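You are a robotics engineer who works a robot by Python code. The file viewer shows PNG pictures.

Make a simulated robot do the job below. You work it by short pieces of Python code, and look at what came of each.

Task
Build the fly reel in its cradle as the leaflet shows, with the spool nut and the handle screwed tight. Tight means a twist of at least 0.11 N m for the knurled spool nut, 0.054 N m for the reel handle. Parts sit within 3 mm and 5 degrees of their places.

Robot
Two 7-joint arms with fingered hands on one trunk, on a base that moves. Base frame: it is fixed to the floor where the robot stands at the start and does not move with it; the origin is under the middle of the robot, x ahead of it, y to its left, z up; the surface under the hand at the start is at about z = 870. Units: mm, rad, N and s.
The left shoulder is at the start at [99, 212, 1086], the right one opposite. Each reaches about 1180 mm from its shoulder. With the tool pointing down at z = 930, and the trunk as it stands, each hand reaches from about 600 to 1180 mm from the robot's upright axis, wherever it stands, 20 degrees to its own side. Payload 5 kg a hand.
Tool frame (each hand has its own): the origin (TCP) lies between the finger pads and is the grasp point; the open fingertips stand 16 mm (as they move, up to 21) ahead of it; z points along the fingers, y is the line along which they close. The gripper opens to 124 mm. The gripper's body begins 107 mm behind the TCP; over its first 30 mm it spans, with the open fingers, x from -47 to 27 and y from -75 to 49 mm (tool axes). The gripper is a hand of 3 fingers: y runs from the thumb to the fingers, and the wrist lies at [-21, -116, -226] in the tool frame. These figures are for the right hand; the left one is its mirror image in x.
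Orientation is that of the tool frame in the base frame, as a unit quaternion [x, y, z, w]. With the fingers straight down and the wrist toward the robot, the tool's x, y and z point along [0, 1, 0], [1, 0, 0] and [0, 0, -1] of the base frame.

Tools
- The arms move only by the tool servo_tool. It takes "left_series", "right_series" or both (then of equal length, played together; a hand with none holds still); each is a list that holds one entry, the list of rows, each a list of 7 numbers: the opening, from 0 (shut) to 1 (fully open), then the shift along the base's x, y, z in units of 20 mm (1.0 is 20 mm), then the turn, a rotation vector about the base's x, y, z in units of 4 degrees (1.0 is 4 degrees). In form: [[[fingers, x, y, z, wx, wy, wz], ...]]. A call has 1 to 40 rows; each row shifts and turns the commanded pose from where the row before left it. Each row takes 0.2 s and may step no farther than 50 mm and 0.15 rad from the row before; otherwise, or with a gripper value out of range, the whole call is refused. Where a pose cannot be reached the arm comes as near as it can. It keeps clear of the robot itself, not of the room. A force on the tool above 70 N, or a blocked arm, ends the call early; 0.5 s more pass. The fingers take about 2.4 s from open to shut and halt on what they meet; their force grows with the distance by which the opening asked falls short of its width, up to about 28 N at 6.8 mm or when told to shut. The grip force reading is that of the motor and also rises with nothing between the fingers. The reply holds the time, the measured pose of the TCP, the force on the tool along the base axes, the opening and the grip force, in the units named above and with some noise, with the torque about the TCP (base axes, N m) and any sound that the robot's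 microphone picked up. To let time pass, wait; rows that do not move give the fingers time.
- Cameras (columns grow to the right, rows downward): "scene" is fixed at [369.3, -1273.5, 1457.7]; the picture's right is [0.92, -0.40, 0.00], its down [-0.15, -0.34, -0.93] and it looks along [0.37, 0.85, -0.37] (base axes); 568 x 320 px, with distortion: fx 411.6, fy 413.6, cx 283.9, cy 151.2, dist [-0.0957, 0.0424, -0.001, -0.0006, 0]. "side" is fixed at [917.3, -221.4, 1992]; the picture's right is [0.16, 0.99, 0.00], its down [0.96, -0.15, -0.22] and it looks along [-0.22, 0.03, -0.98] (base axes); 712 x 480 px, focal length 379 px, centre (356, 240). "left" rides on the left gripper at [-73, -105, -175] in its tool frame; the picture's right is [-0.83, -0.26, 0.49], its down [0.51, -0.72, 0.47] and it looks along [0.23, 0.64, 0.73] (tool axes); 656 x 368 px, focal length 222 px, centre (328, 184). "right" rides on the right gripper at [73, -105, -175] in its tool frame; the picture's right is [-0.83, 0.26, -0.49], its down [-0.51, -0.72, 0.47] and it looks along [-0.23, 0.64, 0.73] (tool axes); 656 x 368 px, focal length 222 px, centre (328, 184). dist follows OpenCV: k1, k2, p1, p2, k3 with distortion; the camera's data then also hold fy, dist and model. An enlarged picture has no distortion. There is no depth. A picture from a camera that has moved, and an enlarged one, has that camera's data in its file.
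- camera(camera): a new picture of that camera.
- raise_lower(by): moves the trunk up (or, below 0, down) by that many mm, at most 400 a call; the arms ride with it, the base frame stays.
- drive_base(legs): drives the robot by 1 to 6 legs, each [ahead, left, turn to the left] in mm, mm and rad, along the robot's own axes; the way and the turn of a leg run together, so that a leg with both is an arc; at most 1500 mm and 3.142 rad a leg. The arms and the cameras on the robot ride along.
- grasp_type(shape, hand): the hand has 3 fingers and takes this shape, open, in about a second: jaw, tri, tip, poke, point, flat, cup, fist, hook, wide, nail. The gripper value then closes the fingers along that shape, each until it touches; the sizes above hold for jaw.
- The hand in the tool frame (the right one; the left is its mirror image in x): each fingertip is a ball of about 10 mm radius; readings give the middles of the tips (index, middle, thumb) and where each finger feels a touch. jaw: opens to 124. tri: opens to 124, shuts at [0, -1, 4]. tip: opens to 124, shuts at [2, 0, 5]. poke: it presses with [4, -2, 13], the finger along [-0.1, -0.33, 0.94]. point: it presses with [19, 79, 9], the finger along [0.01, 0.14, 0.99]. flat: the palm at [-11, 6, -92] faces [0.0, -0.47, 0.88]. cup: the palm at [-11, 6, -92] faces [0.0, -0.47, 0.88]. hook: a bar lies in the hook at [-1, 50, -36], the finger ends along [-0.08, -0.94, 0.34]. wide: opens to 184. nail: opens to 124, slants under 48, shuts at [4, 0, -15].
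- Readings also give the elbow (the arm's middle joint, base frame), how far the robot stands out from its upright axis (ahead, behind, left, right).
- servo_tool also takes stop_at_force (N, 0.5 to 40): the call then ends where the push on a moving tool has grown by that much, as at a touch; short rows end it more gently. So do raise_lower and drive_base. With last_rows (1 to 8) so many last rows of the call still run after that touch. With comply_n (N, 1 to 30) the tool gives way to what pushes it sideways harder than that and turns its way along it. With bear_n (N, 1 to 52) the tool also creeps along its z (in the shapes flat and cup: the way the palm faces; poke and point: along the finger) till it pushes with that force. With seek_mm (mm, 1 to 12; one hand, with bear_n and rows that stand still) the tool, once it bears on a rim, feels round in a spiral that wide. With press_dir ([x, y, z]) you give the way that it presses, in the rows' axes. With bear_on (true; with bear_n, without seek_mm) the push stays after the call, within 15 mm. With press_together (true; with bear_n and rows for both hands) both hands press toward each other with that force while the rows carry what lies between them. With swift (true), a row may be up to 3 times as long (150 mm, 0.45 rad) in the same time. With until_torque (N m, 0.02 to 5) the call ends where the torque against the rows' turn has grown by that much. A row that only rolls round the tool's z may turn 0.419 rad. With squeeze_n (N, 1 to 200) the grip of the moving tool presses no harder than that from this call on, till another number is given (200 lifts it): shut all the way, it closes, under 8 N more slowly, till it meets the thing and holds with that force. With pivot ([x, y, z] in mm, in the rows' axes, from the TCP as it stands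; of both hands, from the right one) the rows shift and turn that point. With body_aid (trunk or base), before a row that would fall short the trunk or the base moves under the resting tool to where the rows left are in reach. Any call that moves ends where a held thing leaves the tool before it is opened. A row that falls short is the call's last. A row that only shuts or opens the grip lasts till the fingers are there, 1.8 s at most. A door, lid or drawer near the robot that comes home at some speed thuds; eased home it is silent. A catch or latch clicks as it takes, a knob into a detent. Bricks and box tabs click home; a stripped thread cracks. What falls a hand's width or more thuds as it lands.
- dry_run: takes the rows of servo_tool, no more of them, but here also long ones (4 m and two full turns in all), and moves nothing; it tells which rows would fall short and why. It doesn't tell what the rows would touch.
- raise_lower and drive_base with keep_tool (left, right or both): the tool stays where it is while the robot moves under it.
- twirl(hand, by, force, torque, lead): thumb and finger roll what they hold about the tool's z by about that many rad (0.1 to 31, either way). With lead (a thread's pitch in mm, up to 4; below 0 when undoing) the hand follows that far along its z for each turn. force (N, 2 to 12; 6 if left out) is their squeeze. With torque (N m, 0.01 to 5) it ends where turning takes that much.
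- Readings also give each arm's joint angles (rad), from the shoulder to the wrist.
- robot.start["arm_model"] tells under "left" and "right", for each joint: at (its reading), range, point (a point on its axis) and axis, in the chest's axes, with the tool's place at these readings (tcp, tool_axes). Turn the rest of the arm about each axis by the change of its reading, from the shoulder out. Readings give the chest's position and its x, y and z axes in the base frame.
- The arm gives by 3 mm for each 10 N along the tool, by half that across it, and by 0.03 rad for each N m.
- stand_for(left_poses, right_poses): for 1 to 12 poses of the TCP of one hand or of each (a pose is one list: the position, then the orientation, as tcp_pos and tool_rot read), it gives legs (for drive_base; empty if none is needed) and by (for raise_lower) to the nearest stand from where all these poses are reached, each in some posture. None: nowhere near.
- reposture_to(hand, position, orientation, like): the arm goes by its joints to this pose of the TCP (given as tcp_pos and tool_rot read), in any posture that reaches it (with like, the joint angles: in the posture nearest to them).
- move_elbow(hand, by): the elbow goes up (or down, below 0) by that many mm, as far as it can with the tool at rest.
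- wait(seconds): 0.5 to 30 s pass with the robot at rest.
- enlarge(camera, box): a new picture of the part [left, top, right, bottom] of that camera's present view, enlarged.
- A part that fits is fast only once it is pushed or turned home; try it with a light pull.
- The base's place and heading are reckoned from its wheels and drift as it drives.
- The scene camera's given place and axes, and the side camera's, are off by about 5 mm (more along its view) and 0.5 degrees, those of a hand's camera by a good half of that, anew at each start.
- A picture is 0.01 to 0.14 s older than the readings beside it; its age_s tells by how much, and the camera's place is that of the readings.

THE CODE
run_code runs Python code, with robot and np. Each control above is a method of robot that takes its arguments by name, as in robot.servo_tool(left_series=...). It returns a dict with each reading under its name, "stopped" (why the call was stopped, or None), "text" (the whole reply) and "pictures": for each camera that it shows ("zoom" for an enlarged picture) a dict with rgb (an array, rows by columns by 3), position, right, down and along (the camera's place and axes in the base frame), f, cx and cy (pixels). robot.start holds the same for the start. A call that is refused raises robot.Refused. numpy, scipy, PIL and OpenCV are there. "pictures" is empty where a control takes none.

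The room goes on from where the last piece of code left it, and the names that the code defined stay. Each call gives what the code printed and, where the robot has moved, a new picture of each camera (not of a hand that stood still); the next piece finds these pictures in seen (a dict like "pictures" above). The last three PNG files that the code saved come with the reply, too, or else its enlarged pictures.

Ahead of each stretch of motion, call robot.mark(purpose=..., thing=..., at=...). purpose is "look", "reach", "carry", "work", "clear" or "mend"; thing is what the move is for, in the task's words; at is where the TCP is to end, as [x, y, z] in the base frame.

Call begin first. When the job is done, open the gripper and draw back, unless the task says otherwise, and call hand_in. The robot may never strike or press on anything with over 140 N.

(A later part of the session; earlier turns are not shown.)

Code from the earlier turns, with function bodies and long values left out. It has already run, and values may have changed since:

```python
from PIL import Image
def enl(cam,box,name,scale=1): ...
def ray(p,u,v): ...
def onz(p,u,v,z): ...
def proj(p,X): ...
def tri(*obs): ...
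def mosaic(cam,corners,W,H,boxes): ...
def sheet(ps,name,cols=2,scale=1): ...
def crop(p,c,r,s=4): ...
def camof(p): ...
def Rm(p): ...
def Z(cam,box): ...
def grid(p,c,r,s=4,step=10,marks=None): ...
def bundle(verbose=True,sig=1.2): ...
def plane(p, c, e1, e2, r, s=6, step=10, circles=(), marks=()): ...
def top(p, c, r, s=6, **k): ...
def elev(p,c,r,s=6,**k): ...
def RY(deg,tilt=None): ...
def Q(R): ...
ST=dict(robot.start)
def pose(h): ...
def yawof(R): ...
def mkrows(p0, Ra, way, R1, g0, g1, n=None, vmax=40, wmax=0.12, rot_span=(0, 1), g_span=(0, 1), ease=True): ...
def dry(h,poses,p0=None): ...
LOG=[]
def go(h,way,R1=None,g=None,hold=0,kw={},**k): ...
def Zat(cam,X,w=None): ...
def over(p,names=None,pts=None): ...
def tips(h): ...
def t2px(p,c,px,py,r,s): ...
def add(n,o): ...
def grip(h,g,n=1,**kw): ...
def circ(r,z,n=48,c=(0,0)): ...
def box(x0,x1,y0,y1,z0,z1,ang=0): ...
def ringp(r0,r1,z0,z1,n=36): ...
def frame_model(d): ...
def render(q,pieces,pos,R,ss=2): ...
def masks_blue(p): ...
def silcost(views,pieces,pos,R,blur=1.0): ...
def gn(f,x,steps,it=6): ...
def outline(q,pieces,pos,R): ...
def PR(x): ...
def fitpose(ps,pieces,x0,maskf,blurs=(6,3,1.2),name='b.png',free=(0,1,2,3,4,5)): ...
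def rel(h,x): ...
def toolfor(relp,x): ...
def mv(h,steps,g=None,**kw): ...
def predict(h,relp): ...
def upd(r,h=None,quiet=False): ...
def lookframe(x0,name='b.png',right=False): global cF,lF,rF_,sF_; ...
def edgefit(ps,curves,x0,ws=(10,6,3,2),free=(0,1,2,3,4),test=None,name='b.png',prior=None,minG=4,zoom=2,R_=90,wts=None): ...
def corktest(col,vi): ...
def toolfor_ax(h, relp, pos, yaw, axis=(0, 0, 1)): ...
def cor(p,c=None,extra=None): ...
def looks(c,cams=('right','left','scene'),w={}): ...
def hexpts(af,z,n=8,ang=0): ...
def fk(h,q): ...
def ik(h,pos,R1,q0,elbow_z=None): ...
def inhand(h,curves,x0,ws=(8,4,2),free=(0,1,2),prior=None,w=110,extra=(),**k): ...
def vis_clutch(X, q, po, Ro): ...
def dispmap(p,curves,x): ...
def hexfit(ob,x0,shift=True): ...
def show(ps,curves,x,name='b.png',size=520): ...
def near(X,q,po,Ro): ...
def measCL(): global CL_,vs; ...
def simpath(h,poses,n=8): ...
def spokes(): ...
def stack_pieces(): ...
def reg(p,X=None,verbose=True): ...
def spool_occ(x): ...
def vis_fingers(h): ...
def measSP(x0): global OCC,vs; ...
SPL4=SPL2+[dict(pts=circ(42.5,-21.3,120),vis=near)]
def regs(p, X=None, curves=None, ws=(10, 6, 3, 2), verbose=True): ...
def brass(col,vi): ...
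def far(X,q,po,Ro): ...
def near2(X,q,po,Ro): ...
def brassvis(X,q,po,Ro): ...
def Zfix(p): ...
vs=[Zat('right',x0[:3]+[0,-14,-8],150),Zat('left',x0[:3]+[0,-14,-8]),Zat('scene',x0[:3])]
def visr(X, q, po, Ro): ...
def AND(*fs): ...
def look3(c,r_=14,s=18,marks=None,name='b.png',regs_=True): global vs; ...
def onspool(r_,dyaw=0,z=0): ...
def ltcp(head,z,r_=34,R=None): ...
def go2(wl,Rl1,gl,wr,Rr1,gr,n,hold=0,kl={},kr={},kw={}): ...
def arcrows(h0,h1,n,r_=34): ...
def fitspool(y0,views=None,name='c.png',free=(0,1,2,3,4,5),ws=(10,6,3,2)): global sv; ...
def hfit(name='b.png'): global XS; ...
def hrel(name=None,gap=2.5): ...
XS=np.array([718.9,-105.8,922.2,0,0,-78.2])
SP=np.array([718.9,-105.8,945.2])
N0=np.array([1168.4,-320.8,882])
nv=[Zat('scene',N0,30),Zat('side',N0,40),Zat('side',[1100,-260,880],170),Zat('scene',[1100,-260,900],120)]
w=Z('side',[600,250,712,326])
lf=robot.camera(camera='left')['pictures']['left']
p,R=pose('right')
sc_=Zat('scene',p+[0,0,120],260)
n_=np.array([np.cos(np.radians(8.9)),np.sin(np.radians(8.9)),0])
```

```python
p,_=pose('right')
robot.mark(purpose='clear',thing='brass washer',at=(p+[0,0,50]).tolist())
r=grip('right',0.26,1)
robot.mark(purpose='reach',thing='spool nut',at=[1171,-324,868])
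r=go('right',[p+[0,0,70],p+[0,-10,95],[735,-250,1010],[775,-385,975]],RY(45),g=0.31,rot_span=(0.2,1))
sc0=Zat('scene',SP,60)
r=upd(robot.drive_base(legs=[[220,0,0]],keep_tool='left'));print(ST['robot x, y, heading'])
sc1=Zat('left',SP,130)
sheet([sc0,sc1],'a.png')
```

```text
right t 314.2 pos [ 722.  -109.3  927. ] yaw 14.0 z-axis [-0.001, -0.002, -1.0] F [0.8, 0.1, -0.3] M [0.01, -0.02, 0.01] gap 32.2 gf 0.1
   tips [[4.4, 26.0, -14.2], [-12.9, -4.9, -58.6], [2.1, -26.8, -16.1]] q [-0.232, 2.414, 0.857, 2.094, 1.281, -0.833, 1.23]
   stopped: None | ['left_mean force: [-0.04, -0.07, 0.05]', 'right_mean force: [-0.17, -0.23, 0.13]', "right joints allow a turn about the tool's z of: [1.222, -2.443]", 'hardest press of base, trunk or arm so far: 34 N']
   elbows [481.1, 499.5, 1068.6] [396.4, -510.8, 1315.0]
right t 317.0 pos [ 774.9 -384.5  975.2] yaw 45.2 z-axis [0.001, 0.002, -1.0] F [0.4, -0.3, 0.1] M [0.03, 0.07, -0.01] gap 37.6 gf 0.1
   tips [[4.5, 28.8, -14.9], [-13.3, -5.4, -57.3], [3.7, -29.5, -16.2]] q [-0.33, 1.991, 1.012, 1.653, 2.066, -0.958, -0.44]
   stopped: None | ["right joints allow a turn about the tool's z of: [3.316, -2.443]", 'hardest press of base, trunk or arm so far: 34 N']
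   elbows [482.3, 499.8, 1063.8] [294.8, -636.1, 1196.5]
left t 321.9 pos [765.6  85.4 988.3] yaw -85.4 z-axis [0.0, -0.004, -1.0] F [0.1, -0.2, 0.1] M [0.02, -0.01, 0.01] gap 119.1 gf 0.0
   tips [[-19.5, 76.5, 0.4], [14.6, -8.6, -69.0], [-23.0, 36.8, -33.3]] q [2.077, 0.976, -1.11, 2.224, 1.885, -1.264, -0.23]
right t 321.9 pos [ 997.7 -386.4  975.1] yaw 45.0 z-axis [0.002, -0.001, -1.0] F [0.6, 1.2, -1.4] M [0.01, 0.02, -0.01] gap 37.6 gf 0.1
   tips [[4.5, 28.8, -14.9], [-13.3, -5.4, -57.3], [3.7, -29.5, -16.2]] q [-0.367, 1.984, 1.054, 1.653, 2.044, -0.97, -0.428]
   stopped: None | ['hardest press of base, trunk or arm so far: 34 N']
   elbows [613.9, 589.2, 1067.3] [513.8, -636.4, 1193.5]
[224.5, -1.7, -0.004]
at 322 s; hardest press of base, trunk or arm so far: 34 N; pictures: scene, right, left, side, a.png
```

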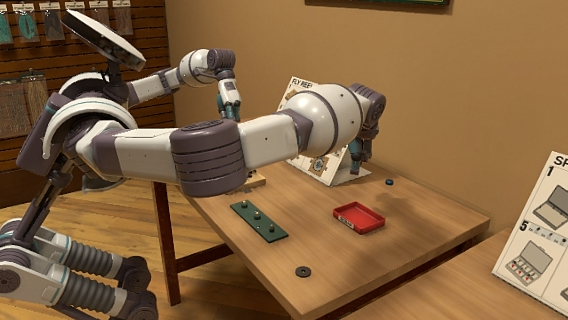

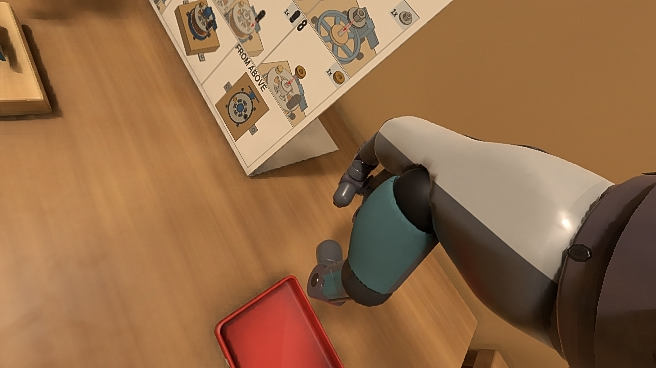

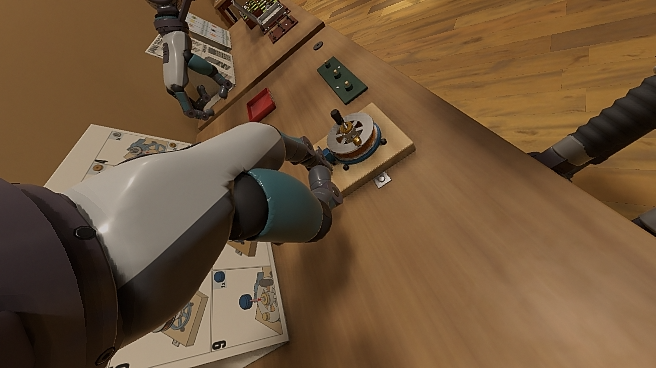

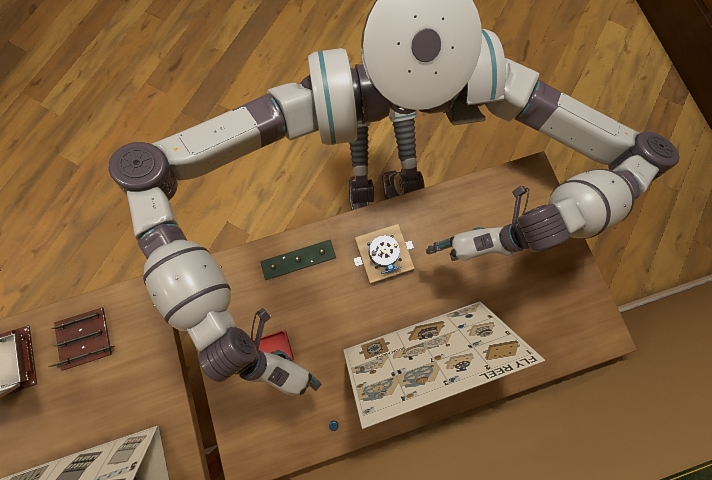

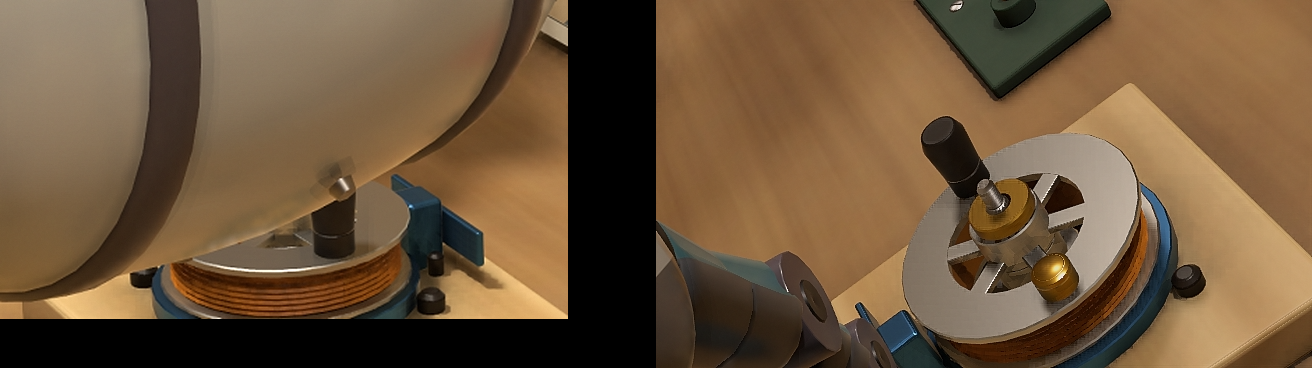

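```python
pr_=dict(seen['right']);pr_['cam']='right'
dft=onz(cor(pr_),339,149,873)-np.array([1160,-238,873]);print('drift',dft, onz(cor(pr_),249,176,874))
R=RY(45);N0=np.array([1168.4,-321.2,881.5])
off=np.clip(dft,-8,8)*[0.5,0.5,0]
tp=N0+off-R@np.array([3.7,-0.8,0]);tp[2]=905;print(tp)
r=go('right',[[1100,-385,975],tp+[-5,-15,45],tp],R,g=0.33,vmax=32,hold=1,kw=dict(stop_at_force=None) if False else {})
NUT=[dict(pts=circ(11.0,0),vis=far),dict(pts=circ(12.8,-11.2),vis=near)]
z=Zat('right',N0,120);sheet([z,top(z,N0,24,11,step=4,circles=[11])],'a.png')
```

```text
drift [4.59 5.82 0.  ] [ 976.05 -265.77  874.  ]
[1173.88 -320.34  905.  ]
right t 324.4 pos [1172.5 -321.1  904.1] yaw 45.0 z-axis [0.001, -0.003, -1.0] F [-0.1, 0.1, 0.2] M [-0.05, -0.04, -0.01] gap 39.4 gf 0.0
   tips [[3.4, 30.0, -13.7], [-13.3, -5.4, -57.3], [3.6, -31.2, -15.3]] q [-0.651, 2.381, 1.121, 1.141, 2.229, -0.881, -0.627]
   stopped: None | ["right joints allow a turn about the tool's z of: [1.92, -0.524]", 'hardest press of base, trunk or arm so far: 34 N']
   elbows [613.9, 589.2, 1067.3] [676.8, -518.0, 1178.9]
at 324 s; hardest press of base, trunk or arm so far: 34 N; pictures: scene, right, side, a.png
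```

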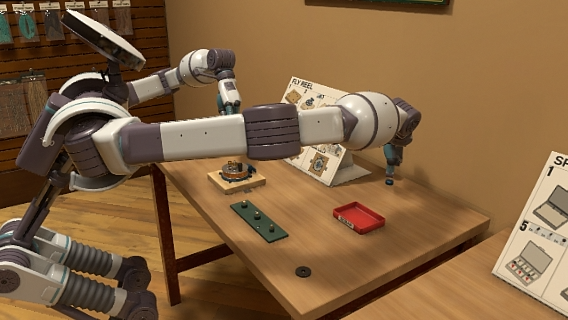

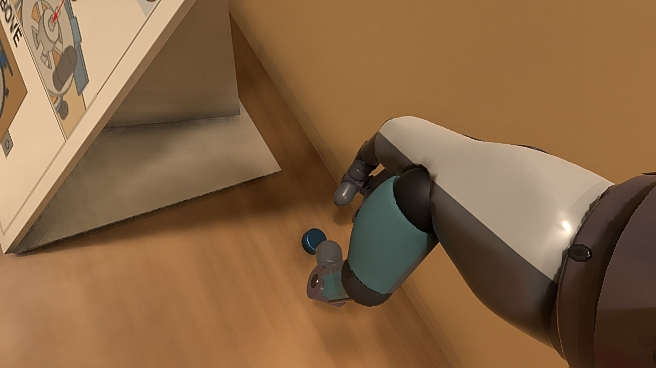

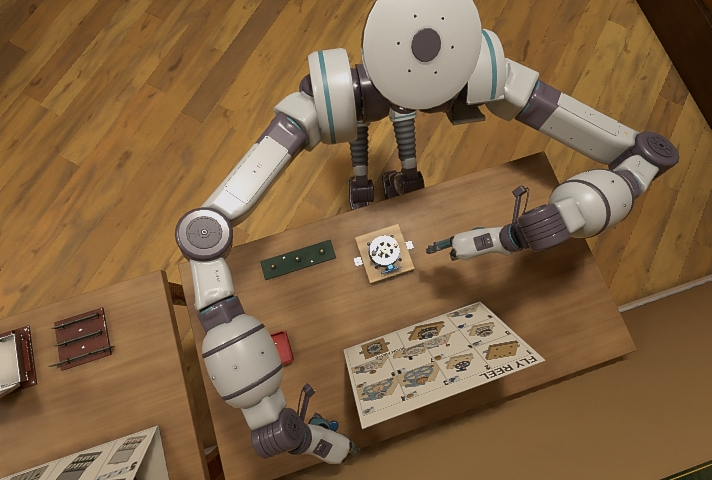

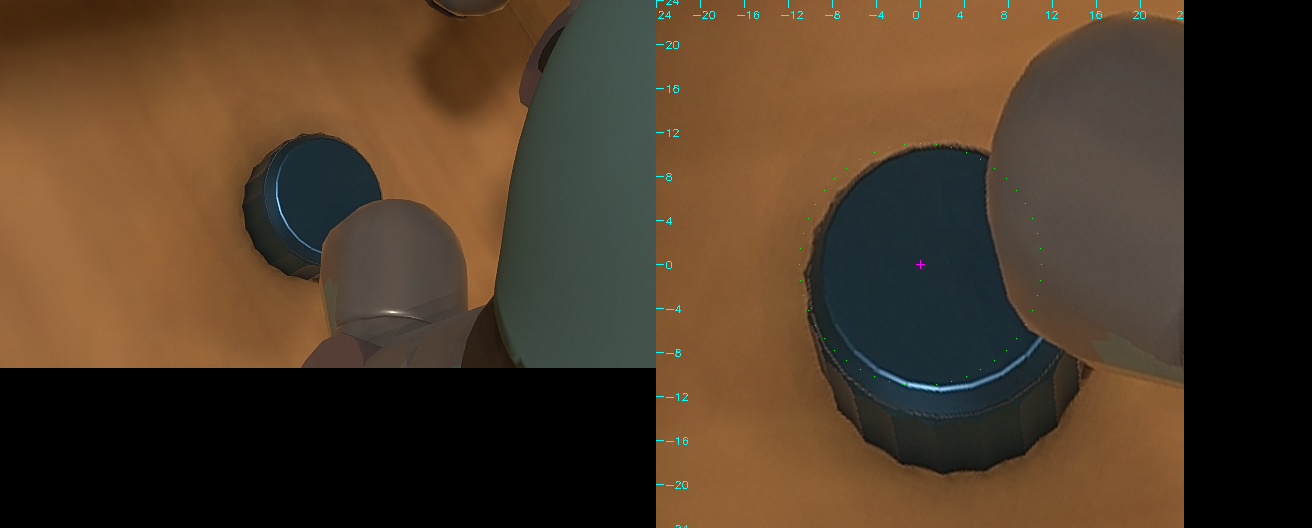

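```python
N1=np.array([1167.8,-323.2,881.5])
tp=N1-R@np.array([3.7,-1.0,0]);tp[2]=871
r=go('right',[tp+[0,0,20],tp],R,n=6,hold=1)
NUT=[dict(pts=circ(10.8,0)),dict(pts=circ(12.75,-11.2),vis=near)]
z,x=inhand('right',NUT,np.r_[N1,0,0,0],ws=(10,6,3,2),free=(0,1),name='b.png');print(x,rel('right',x)[0])
x3=edgefit([z],NUT,x,ws=(3,2),free=(0,1,2),name=None);print(x3,rel('right',x3)[0])
s_=Zat('scene',N1,30);sheet([elev(z,N1,30,9,step=4),elev(s_,N1,30,9,step=4)],'a.png')
```

```text
right t 326.0 pos [1170.8 -324.2  872.9] yaw 45.0 z-axis [0.001, -0.003, -1.0] F [0.3, -0.4, -0.4] M [0.01, 0.01, -0.01] gap 39.4 gf 0.1
   tips [[3.4, 30.0, -13.7], [-13.3, -5.4, -57.3], [3.6, -31.2, -15.3]] q [-0.688, 2.37, 1.119, 1.148, 2.225, -0.845, -0.644]
   stopped: None | ["right joints allow a turn about the tool's z of: [1.92, -0.698]", 'hardest press of base, trunk or arm so far: 34 N']
   elbows [613.9, 589.2, 1067.3] [678.1, -521.2, 1165.4]
n [48, 15] med res 0.49
[1167.45 -323.17  881.5     0.      0.      0.  ] [ 3.07 -1.65 -8.61]
n [48, 15] med res 0.42
[1166.71 -323.33  882.55    0.      0.      0.  ] [ 3.48 -2.29 -9.66]
at 326 s; hardest press of base, trunk or arm so far: 34 N; pictures: scene, right, side, b.png, a.png
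```

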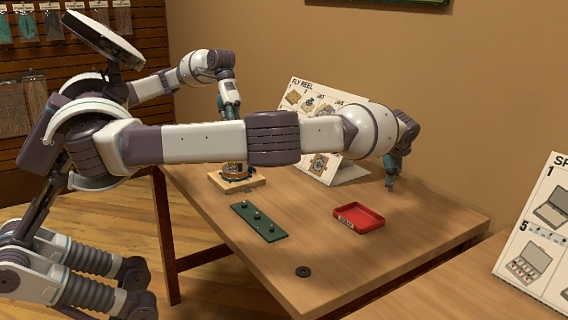

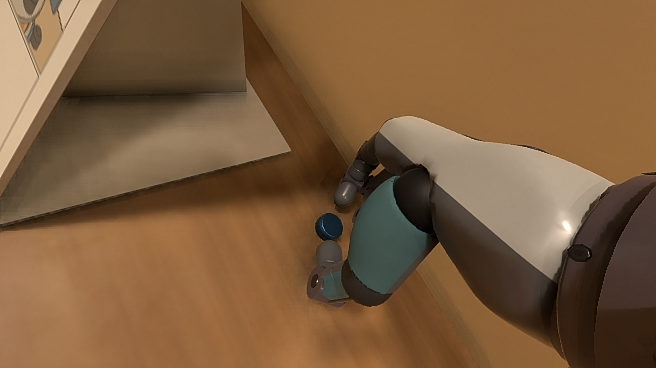

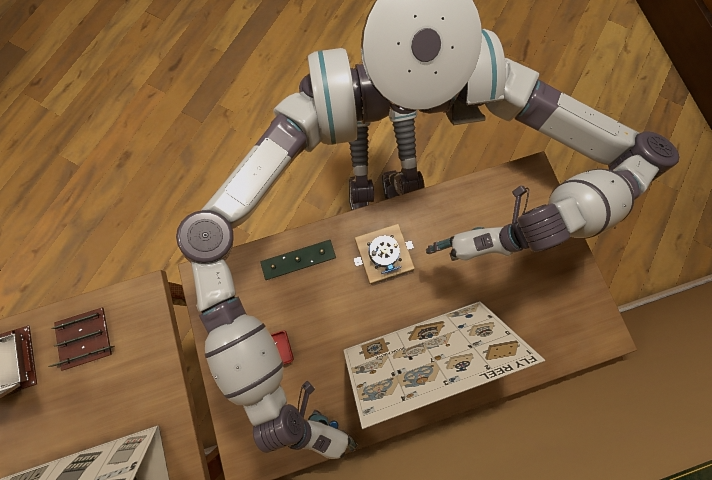

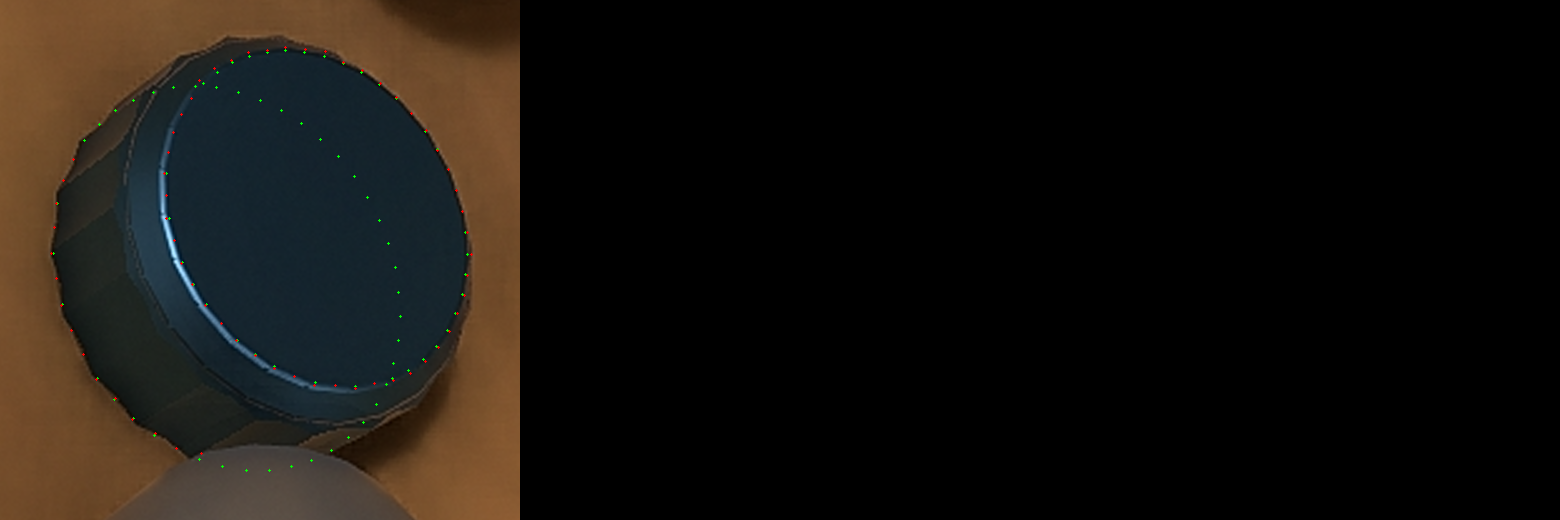

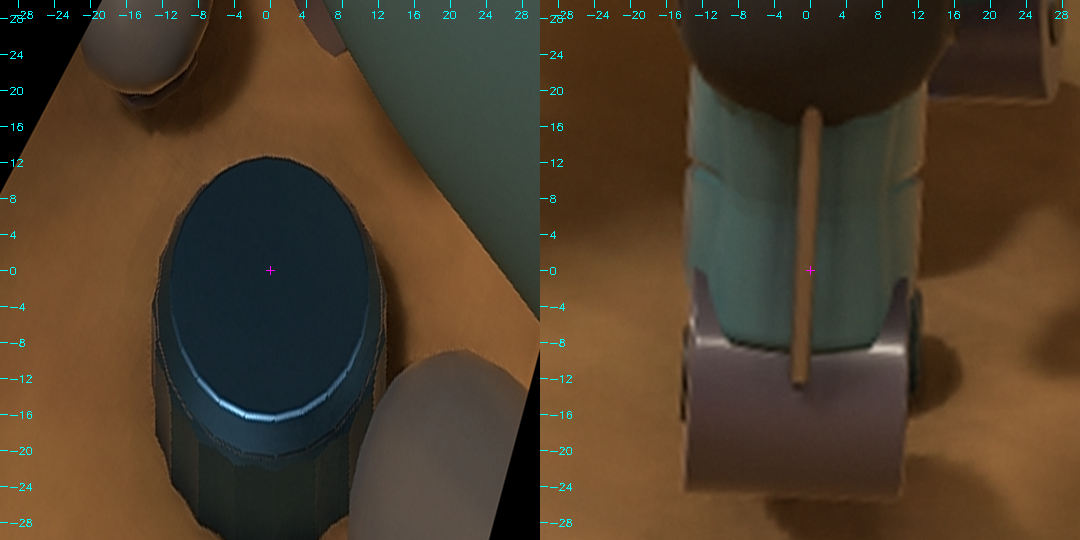

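```python
r=mv('right',[[-0.1,-0.1,-2],[-0.1,-0.1,-2]]+[[0,0,-0.9]]*7,stop_at_force=2.0)
r=grip('right',0.0,2,squeeze_n=6)
z,x=inhand('right',NUT,np.r_[x[:3],0,0,0],ws=(12,8,4,2),free=(0,1,2),name='b.png');print(x,rel('right',x)[0])
```

```text
right t 328.1 pos [1171.8 -323.2  865.2] yaw 45.0 z-axis [0.004, -0.002, -1.0] F [-0.1, -0.4, 1.7] M [0.02, 0.02, 0.01] gap 40.5 gf 0.1
   tips [[3.7, 29.8, -14.3], [-13.3, -5.4, -57.3], [3.6, -31.2, -15.3]] q [-0.698, 2.37, 1.119, 1.148, 2.225, -0.834, -0.649]
   stopped: stopped in row 8 (right hand): the force on the tool changed by as much as was asked; the commanded pose now lies on the row's line, as far along as the tool got | ['right_touch: [[8.7, 25.4, -3.9], -, -]', "right joints allow a turn about the tool's z of: [1.92, -0.698]", 'hardest press of base, trunk or arm so far: 34 N', "stopped in row 8 (right hand): the force on the tool changed by as much as was asked; the commanded pose now lies on the row's line, as far along as the tool got"]
   elbows [613.9, 589.2, 1067.3] [678.4, -519.9, 1161.2]
right t 329.8 pos [1171.9 -323.1  865. ] yaw 45.0 z-axis [0.001, -0.003, -1.0] F [0.6, -1.0, 1.4] M [0.06, -0.02, -0.01] gap 18.8 gf 6.3
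   tips [[5.6, 18.2, -14.1], [-12.7, -5.2, -62.5], [3.2, -22.9, -17.1]] q [-0.698, 2.372, 1.119, 1.148, 2.225, -0.836, -0.648]
   stopped: None | ['left_mean force: [-0.13, 0.13, 0.12]', 'right_mean force: [0.14, 0.0, 1.18]', 'right_touch: [[5.8, 10.2, -13.8], -, [3.3, -13.9, -13.4]]', "right joints allow a turn about the tool's z of: [1.92, -0.698]", 'hardest press of base, trunk or arm so far: 34 N']
   elbows [613.9, 589.2, 1067.3] [679.1, -522.7, 1160.2]
n [41, 10] med res 0.32
[1164.71 -324.06  882.23    0.      0.      0.  ] [  4.36  -5.78 -17.23]
at 330 s; hardest press of base, trunk or arm so far: 34 N; pictures: scene, right, side, b.png
```

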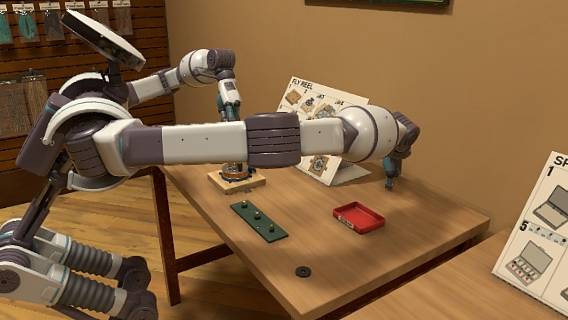

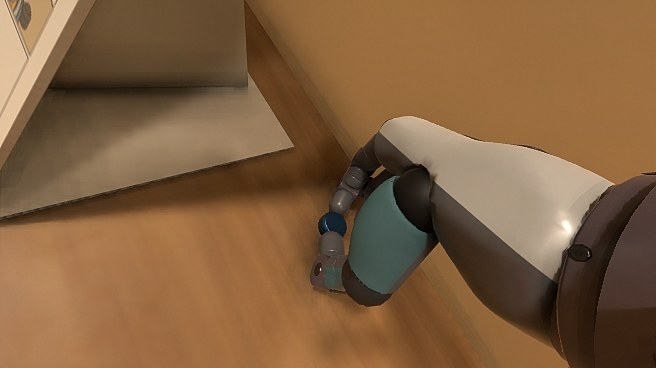

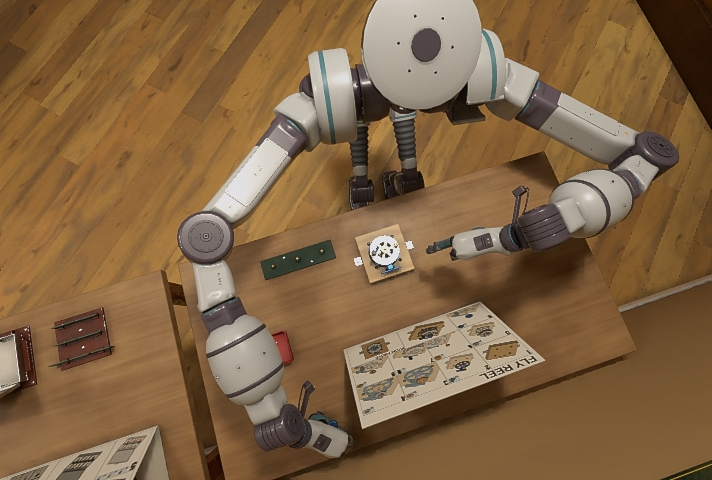

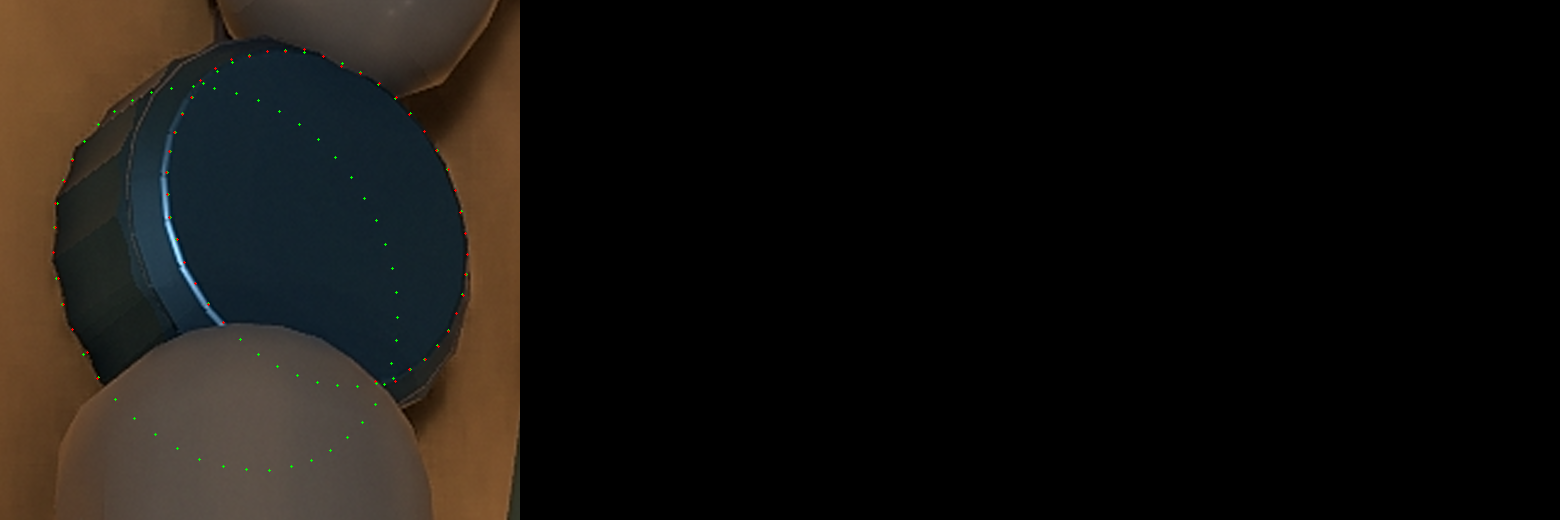

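```python
RN=rel('right',x)
robot.mark(purpose='carry',thing='spool nut',at=[722,-109,934])
r=mv('right',[[0,0,3],[0,0,6],[0,0,8],[0,0,8],[0,0,0]])
x0=predict('right',RN)
z,x=inhand('right',NUT,x0,ws=(12,8,4,2),free=(0,1,2,3,4),name='b.png',prior=(x0,[3,3,2,4,4,1]));print(x,rel('right',x)[0])
```

```text
right t 331.1 pos [1172.  -325.6  890. ] yaw 45.0 z-axis [0.001, -0.003, -1.0] F [-1.1, 0.5, -1.0] M [-0.01, 0.01, 0.01] gap 16.3 gf 5.9
   tips [[5.9, 16.7, -14.7], [-12.3, -2.5, -70.9], [3.0, -21.7, -15.8]] q [-0.668, 2.372, 1.121, 1.147, 2.225, -0.866, -0.637]
   stopped: None | ['right_touch: [[5.3, 9.2, -9.3], -, [0.6, -14.2, -7.2]]', "right joints allow a turn about the tool's z of: [1.92, -0.524]", 'hardest press of base, trunk or arm so far: 34 N']
   elbows [613.9, 589.2, 1067.3] [677.5, -521.1, 1168.7]
n [36, 9] med res 0.49
[1163.52 -324.47  906.09    0.85   -6.24    0.  ] [  6.75  -5.22 -16.1 ]
at 331 s; hardest press of base, trunk or arm so far: 34 N; pictures: scene, right, side, b.png
```

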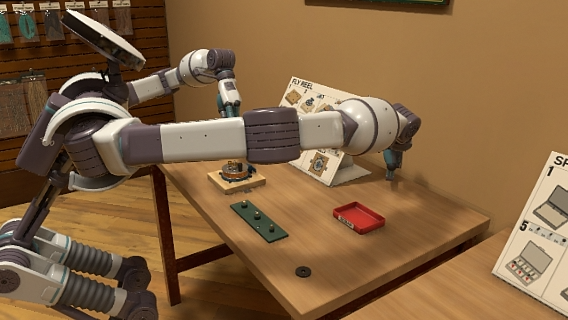

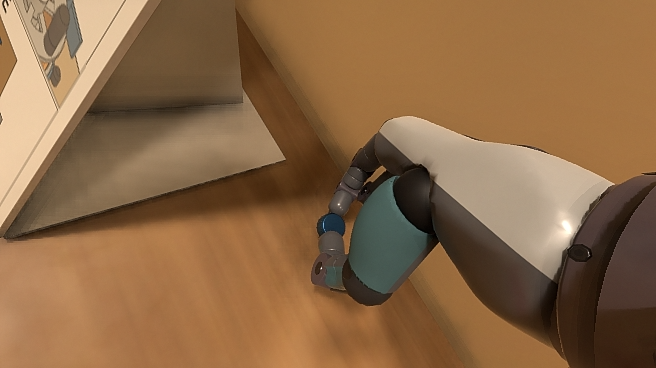

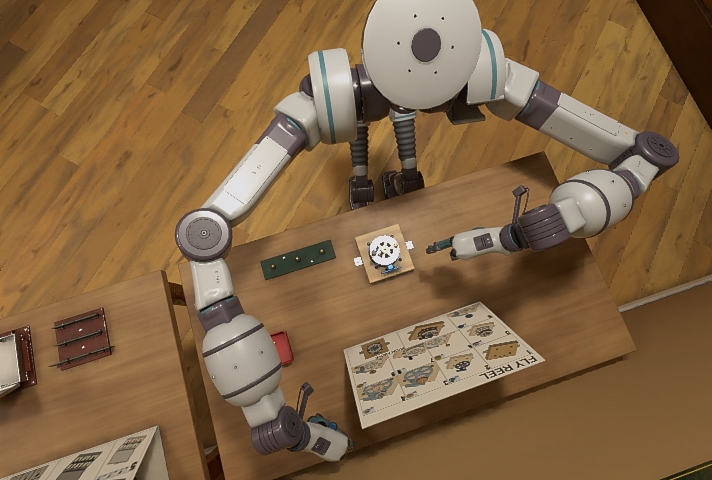

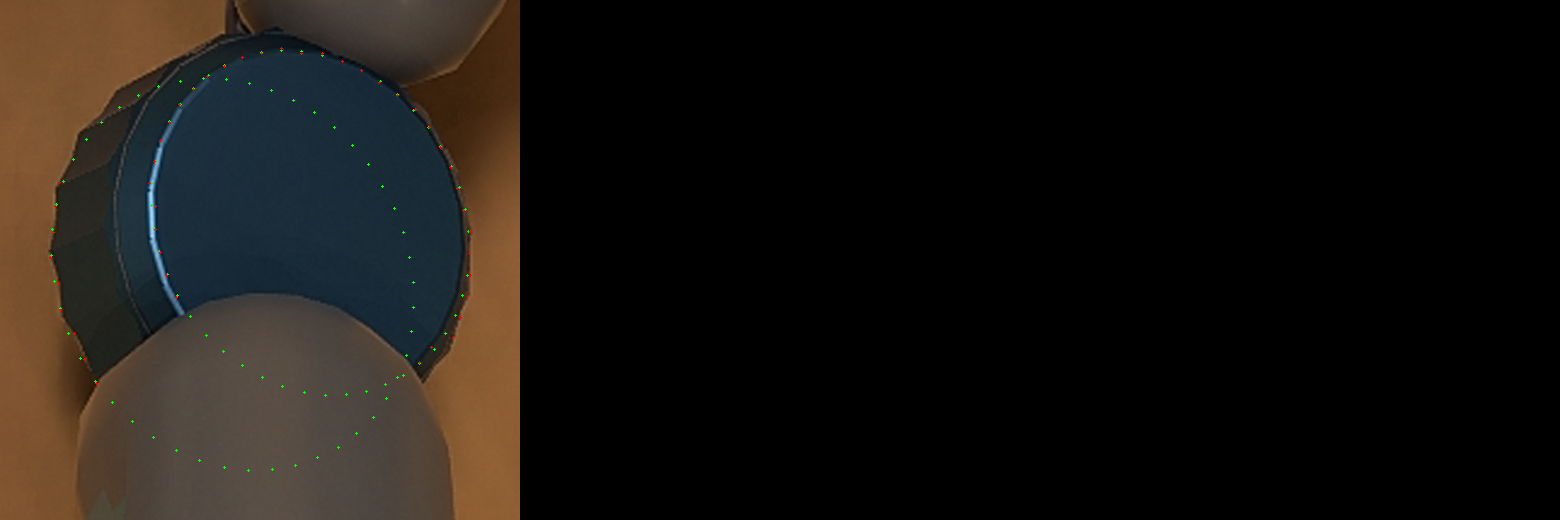

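```python
RN=rel('right',x)
p,_=pose('right')
r=go('right',[p+[0,-10,40],[1150,-385,955],[1090,-390,960]],RY(38),vmax=26)
z,x=inhand('right',NUT,predict('right',RN),ws=(12,8,4,2),free=(0,1,2,3,4),name=None,prior=(predict('right',RN),[3,3,2,4,4,1]));print(x,rel('right',x)[0])
d_=np.linalg.norm(rel('right',x)[0]-RN[0]);print('shift in hand',d_)
if d_<2.0 and ST['right_finger_gap']>12:
    r=upd(robot.drive_base(legs=[[-222,0,0]],keep_tool='left'));print(ST['robot x, y, heading'])
    z,x=inhand('right',NUT,predict('right',RN),ws=(12,8,4,2),free=(0,1,2,3,4),name='b.png',prior=(predict('right',RN),[3,3,2,4,4,1]));print(x,rel('right',x)[0])
```

```text
right t 333.2 pos [1089.1 -388.5  959.2] yaw 38.2 z-axis [-0.003, 0.008, -1.0] F [0.2, -0.7, -0.5] M [-0.02, 0.01, 0.05] gap 16.3 gf 5.5
   tips [[5.9, 16.7, -14.7], [-12.3, -2.5, -70.9], [3.0, -21.7, -15.8]] q [-0.452, 2.159, 1.031, 1.408, 2.108, -0.892, -0.421]
   stopped: None | ['right_touch: [[4.9, 8.9, -8.6], -, [0.3, -15.3, -7.1]]', "right joints allow a turn about the tool's z of: [2.618, -1.571]", 'hardest press of base, trunk or arm so far: 34 N']
   elbows [613.9, 589.2, 1067.3] [580.6, -592.7, 1209.3]
n [36, 9] med res 0.39
[1082.08 -388.06  973.65    3.1    -9.36   -6.8 ] [  4.81  -5.2  -14.42]
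shift in hand 2.5628990749241787
at 333 s; hardest press of base, trunk or arm so far: 34 N; pictures: scene, right, side, 937_zoom.png
```

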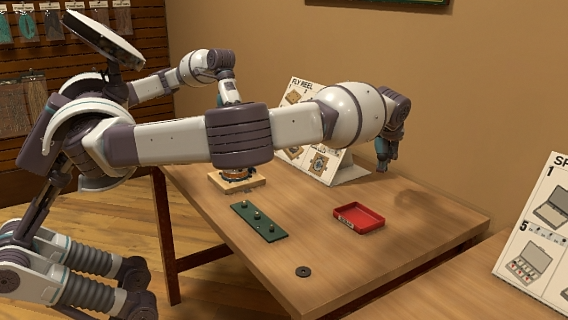

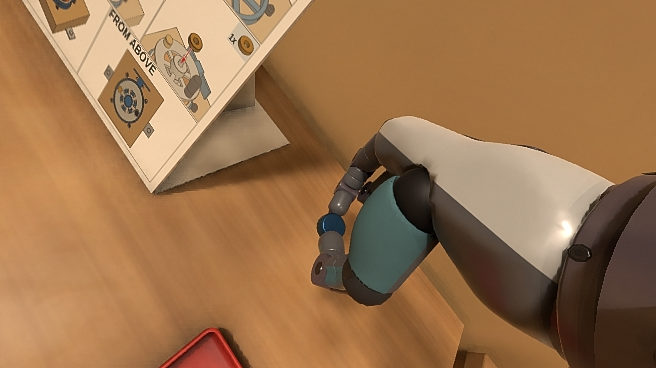

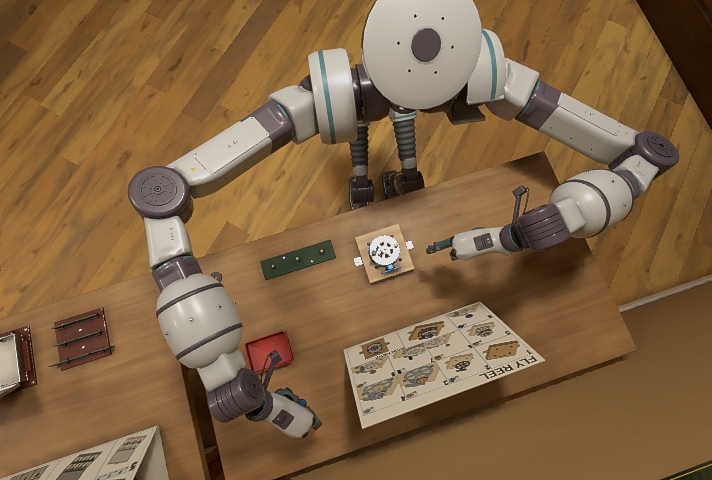

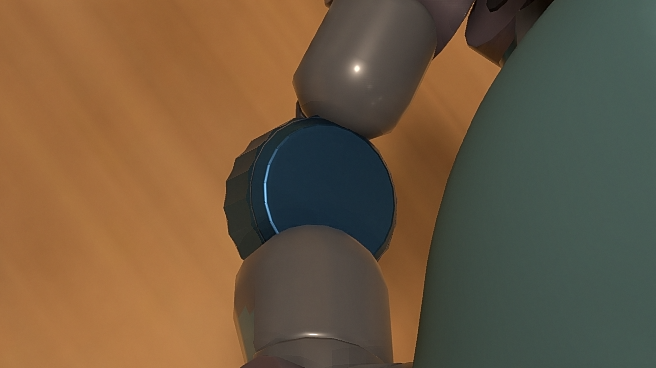

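```python
import glob,os
fs=sorted(glob.glob('*_zoom.png'),key=os.path.getmtime)[-6:];print(fs)
ims=[np.array(Image.open(f).convert('RGB')) for f in fs[-3:]]
sheet([i[90:290,200:430] for i in ims],'a.png',cols=3,scale=2.4)
lv=Zat('left',x[:3]-[0,0,5]);sn=Zat('scene',x[:3]-[0,0,5],30)
sheet([lv,sn],'b.png')
```

```text
[]
Traceback (most recent call last):
  File "code142", line 4, in <module>
    sheet([i[90:290,200:430] for i in ims],'a.png',cols=3,scale=2.4)
    ~~~~~^^^^^^^^^^^^^^^^^^^^^^^^^^^^^^^^^^^^^^^^^^^^^^^^^^^^^^^^^^^
  File "code3", line 4, in sheet
    h=max(i.shape[0] for i in ims);w=max(i.shape[1] for i in ims)
ValueError: max() iterable argument is empty
at 333 s; hardest press of base, trunk or arm so far: 34 N; pictures: none, as the robot has not moved
```

```python
old=np.array(Image.open('b.png').convert('RGB'))[:, :520]
z=Zat('right',x[:3],110)
show([z],NUT,predict('right',RN),name='c.png');new=np.array(Image.open('c.png').convert('RGB'))[:, :520]
sheet([old,new],'c.png')
lv=Zat('left',x[:3]-[0,0,5]);sn=Zat('scene',x[:3]-[0,0,5],30)
sheet([lv,sn],'a.png')
```

```text
at 333 s; hardest press of base, trunk or arm so far: 34 N; pictures: c.png, a.png
```

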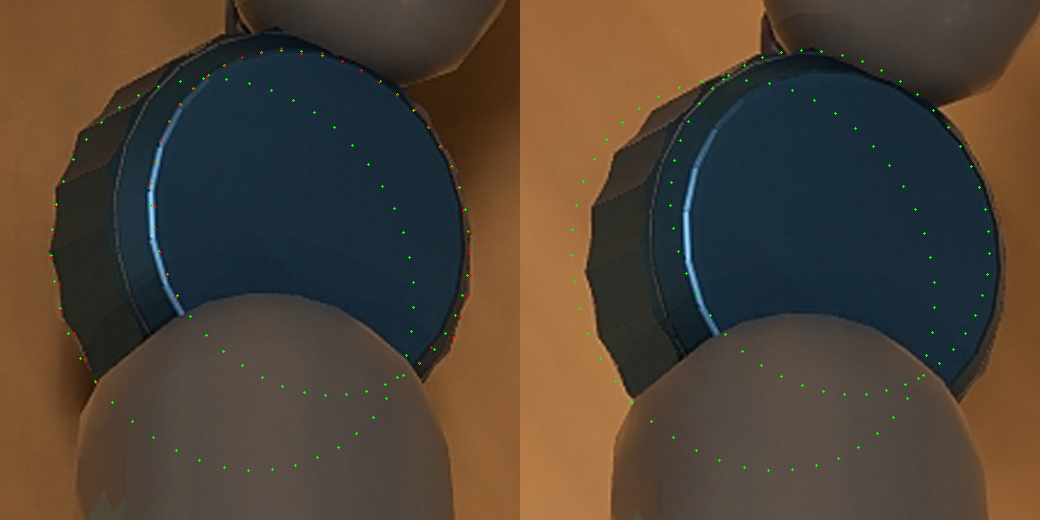

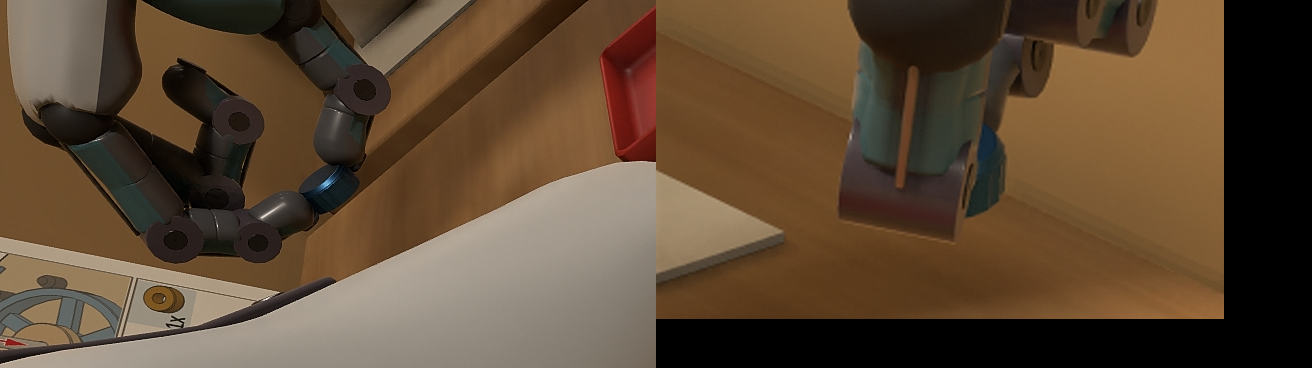

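```python
RN=rel('right',x)
r=upd(robot.drive_base(legs=[[-222,0,0]],keep_tool='left'));print(ST['robot x, y, heading'])
v=Zat('left',XS[:3]+[0,0,5],150)
xl=edgefit([v],SPL4,XS,ws=(16,10,6,3,2),free=(0,1,5),name='c.png');print(xl)
z,x=inhand('right',NUT,predict('right',RN),ws=(12,8,4,2),free=(0,1,2,3,4),name='b.png',prior=(predict('right',RN),[3,3,2,4,4,1]));print(x,rel('right',x))
```

```text
left t 338.4 pos [764.7  86.2 988.7] yaw -85.3 z-axis [0.0, -0.004, -1.0] F [0.1, -0.1, -1.4] M [0.0, 0.01, 0.02] gap 119.1 gf 0.1
   tips [[-19.5, 76.5, 0.4], [14.6, -8.6, -69.0], [-23.0, 36.8, -33.3]] q [2.091, 0.709, -1.147, 1.609, 1.864, -1.388, -0.586]
right t 338.4 pos [ 867.7 -387.8  957.6] yaw 38.2 z-axis [-0.006, 0.005, -1.0] F [-0.1, 1.1, -0.1] M [0.02, 0.02, 0.01] gap 16.6 gf 5.9
   tips [[5.2, 17.4, -14.5], [-12.3, -2.5, -70.9], [2.5, -22.0, -17.3]] q [-0.457, 2.159, 1.031, 1.407, 2.11, -0.89, -0.422]
   stopped: None | ['right_touch: [[4.4, 10.3, -10.9], -, [1.3, -15.1, -7.1]]', 'hardest press of base, trunk or arm so far: 34 N']
   elbows [480.0, 495.4, 1064.3] [363.1, -593.7, 1205.5]
[0.4, 3.6, 0.001]
n [117, 55, 43, 20, 4, 4, 4, 4, 4, 4, 4, 3, 4, 4, 4, 4, 44] med res 0.51
[ 717.12 -106.23  922.2     0.      0.    -78.43]
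n [36, 9] med res 0.27
[ 862.06 -386.53  974.08    2.53   -7.8    -6.8 ] (array([  4.62,  -3.67, -16.44]), array([[-0.7 ,  0.71,  0.06],
       [ 0.7 ,  0.7 , -0.14],
       [-0.14, -0.06, -0.99]]))
at 338 s; hardest press of base, trunk or arm so far: 34 N; pictures: scene, right, side, c.png, b.png
```

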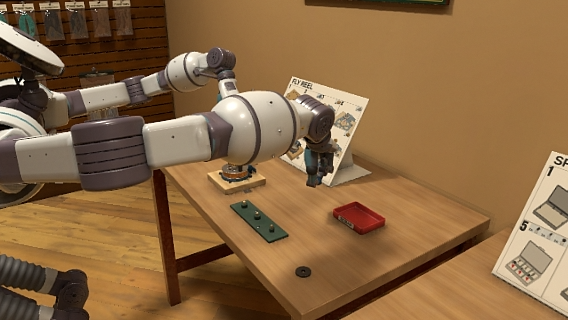

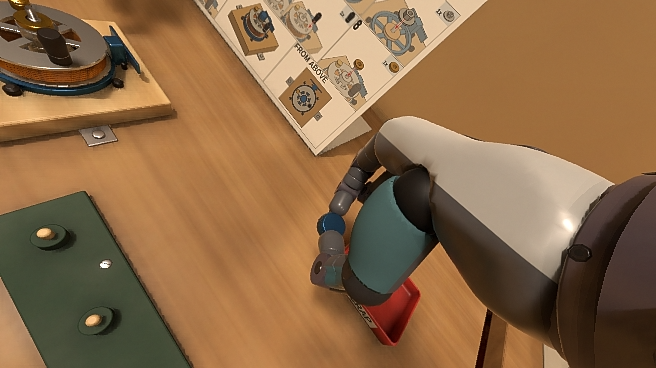

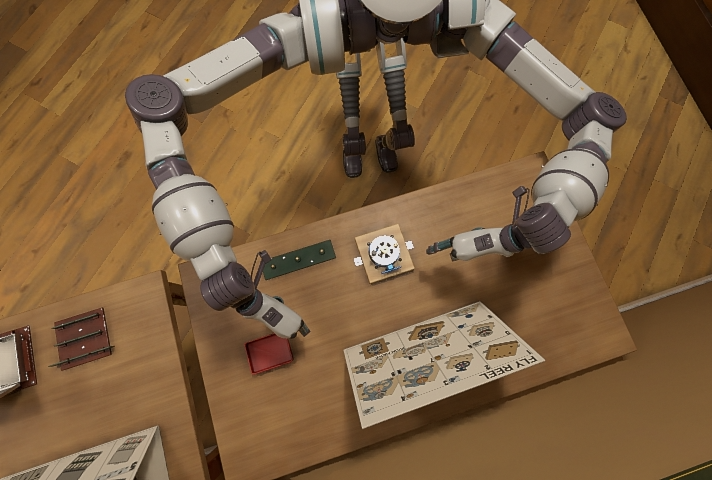

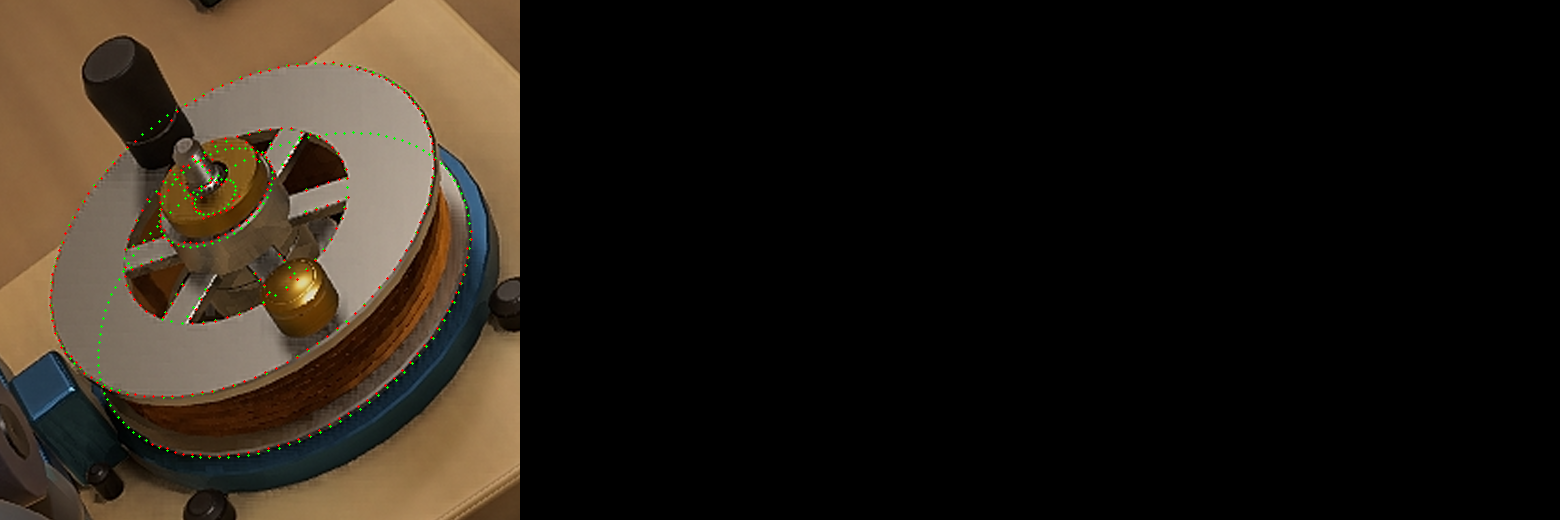

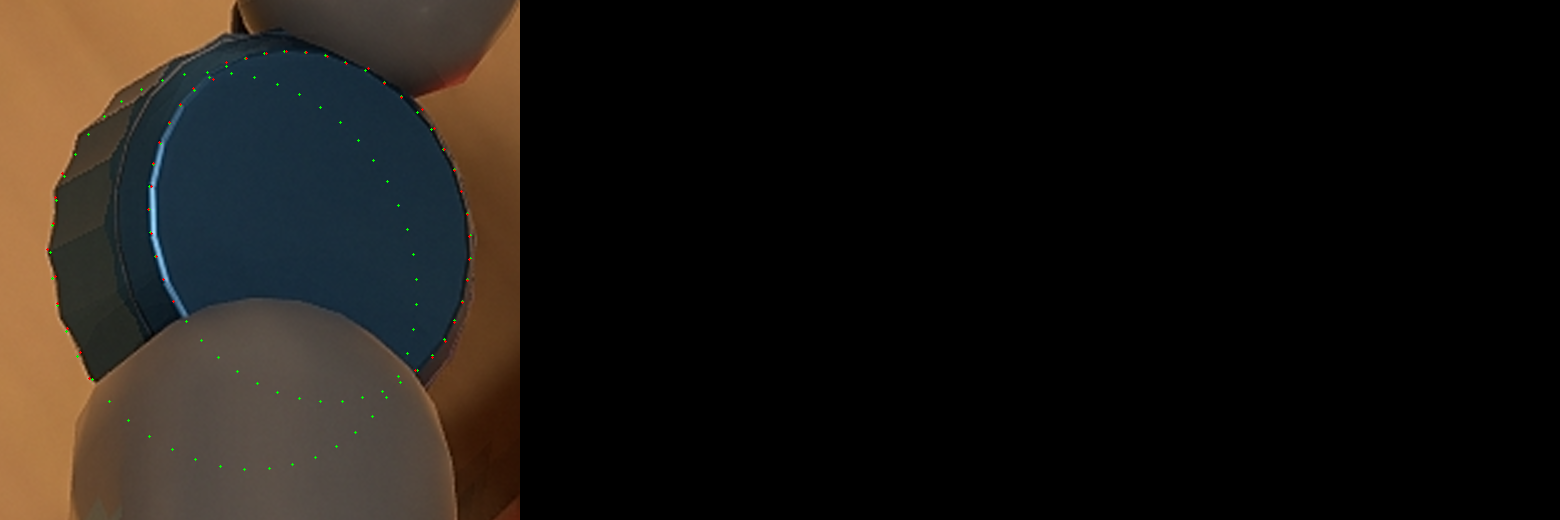

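```python
RN=rel('right',x);RN=(np.array([4.7,-4.2,-15.6]),RN[1])
SPn=SP+[-1,0,0]
tp,R=toolfor_ax('right',RN,SPn+[0,0,19],14);print(tp,R[:,2])
simpath('right',[(tp,R),(tp-[0,0,18],R)])
p,_=pose('right')
r=go('right',[p+[-40,100,25],tp+[15,-50,45],tp+[0,0,25],tp],R,vmax=30,hold=1,rot_span=(0,0.85))
look3(SP+[0,0,8],24,11,name='a.png',marks=[SP])
x=edgefit(vs,NUT,predict('right',RN),ws=(14,8,4,2),free=(0,1,2,3,4),name='b.png');print(x)
```

```text
[ 720.78 -108.98  947.93] [-0.15  0.02 -0.99]
[ 721. -109.  948.] q [-0.19  2.45  0.84  2.    1.6  -0.82  1.01] elbow [ 397. -497. 1334.] err 0.0
[ 721. -109.  930.] q [-0.21  2.45  0.82  2.01  1.56 -0.8   1.04] elbow [ 403. -496. 1329.] err 0.0
right t 342.1 pos [ 721.4 -109.8  949.9] yaw 14.4 z-axis [-0.145, 0.022, -0.989] F [0.4, -0.4, -0.3] M [-0.02, -0.05, -0.04] gap 16.6 gf 5.9
   tips [[5.2, 17.4, -14.5], [-12.3, -2.5, -70.9], [2.5, -22.0, -17.3]] q [-0.264, 2.405, 0.93, 1.995, 1.56, -0.888, 1.009]
   stopped: None | ['right_touch: [[4.5, 9.8, -10.9], -, [1.0, -14.5, -6.6]]', "right joints allow a turn about the tool's z of: [1.047, -2.269]", 'hardest press of base, trunk or arm so far: 34 N']
   elbows [480.1, 493.2, 1065.6] [401.6, -509.4, 1309.6]
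n [58, 29, 24, 10, 0, 0, 1, 0, 4, 4, 4, 4, 4, 4, 4, 0, 14] med res 0.50
n [75, 55, 41, 23, 2, 2, 4, 4, 4, 4, 4, 4, 4, 4, 4, 4, 12] med res 0.93
n [120, 51, 40, 24, 4, 3, 0, 0, 0, 4, 4, 4, 4, 4, 4, 4, 50] med res 0.54
right right dir [-0.38 -0.92] elev 62.0
left right dir [-0.99 -0.13] elev 36.1
scene right dir [ 0.96 -0.29] elev 22.4
n [37, 10, 44, 19, 31, 21] med res 0.48
[ 720.01 -106.12  964.72    2.7    -1.37  -30.8 ]
at 342 s; hardest press of base, trunk or arm so far: 34 N; pictures: scene, right, side, a.png, b.png
```

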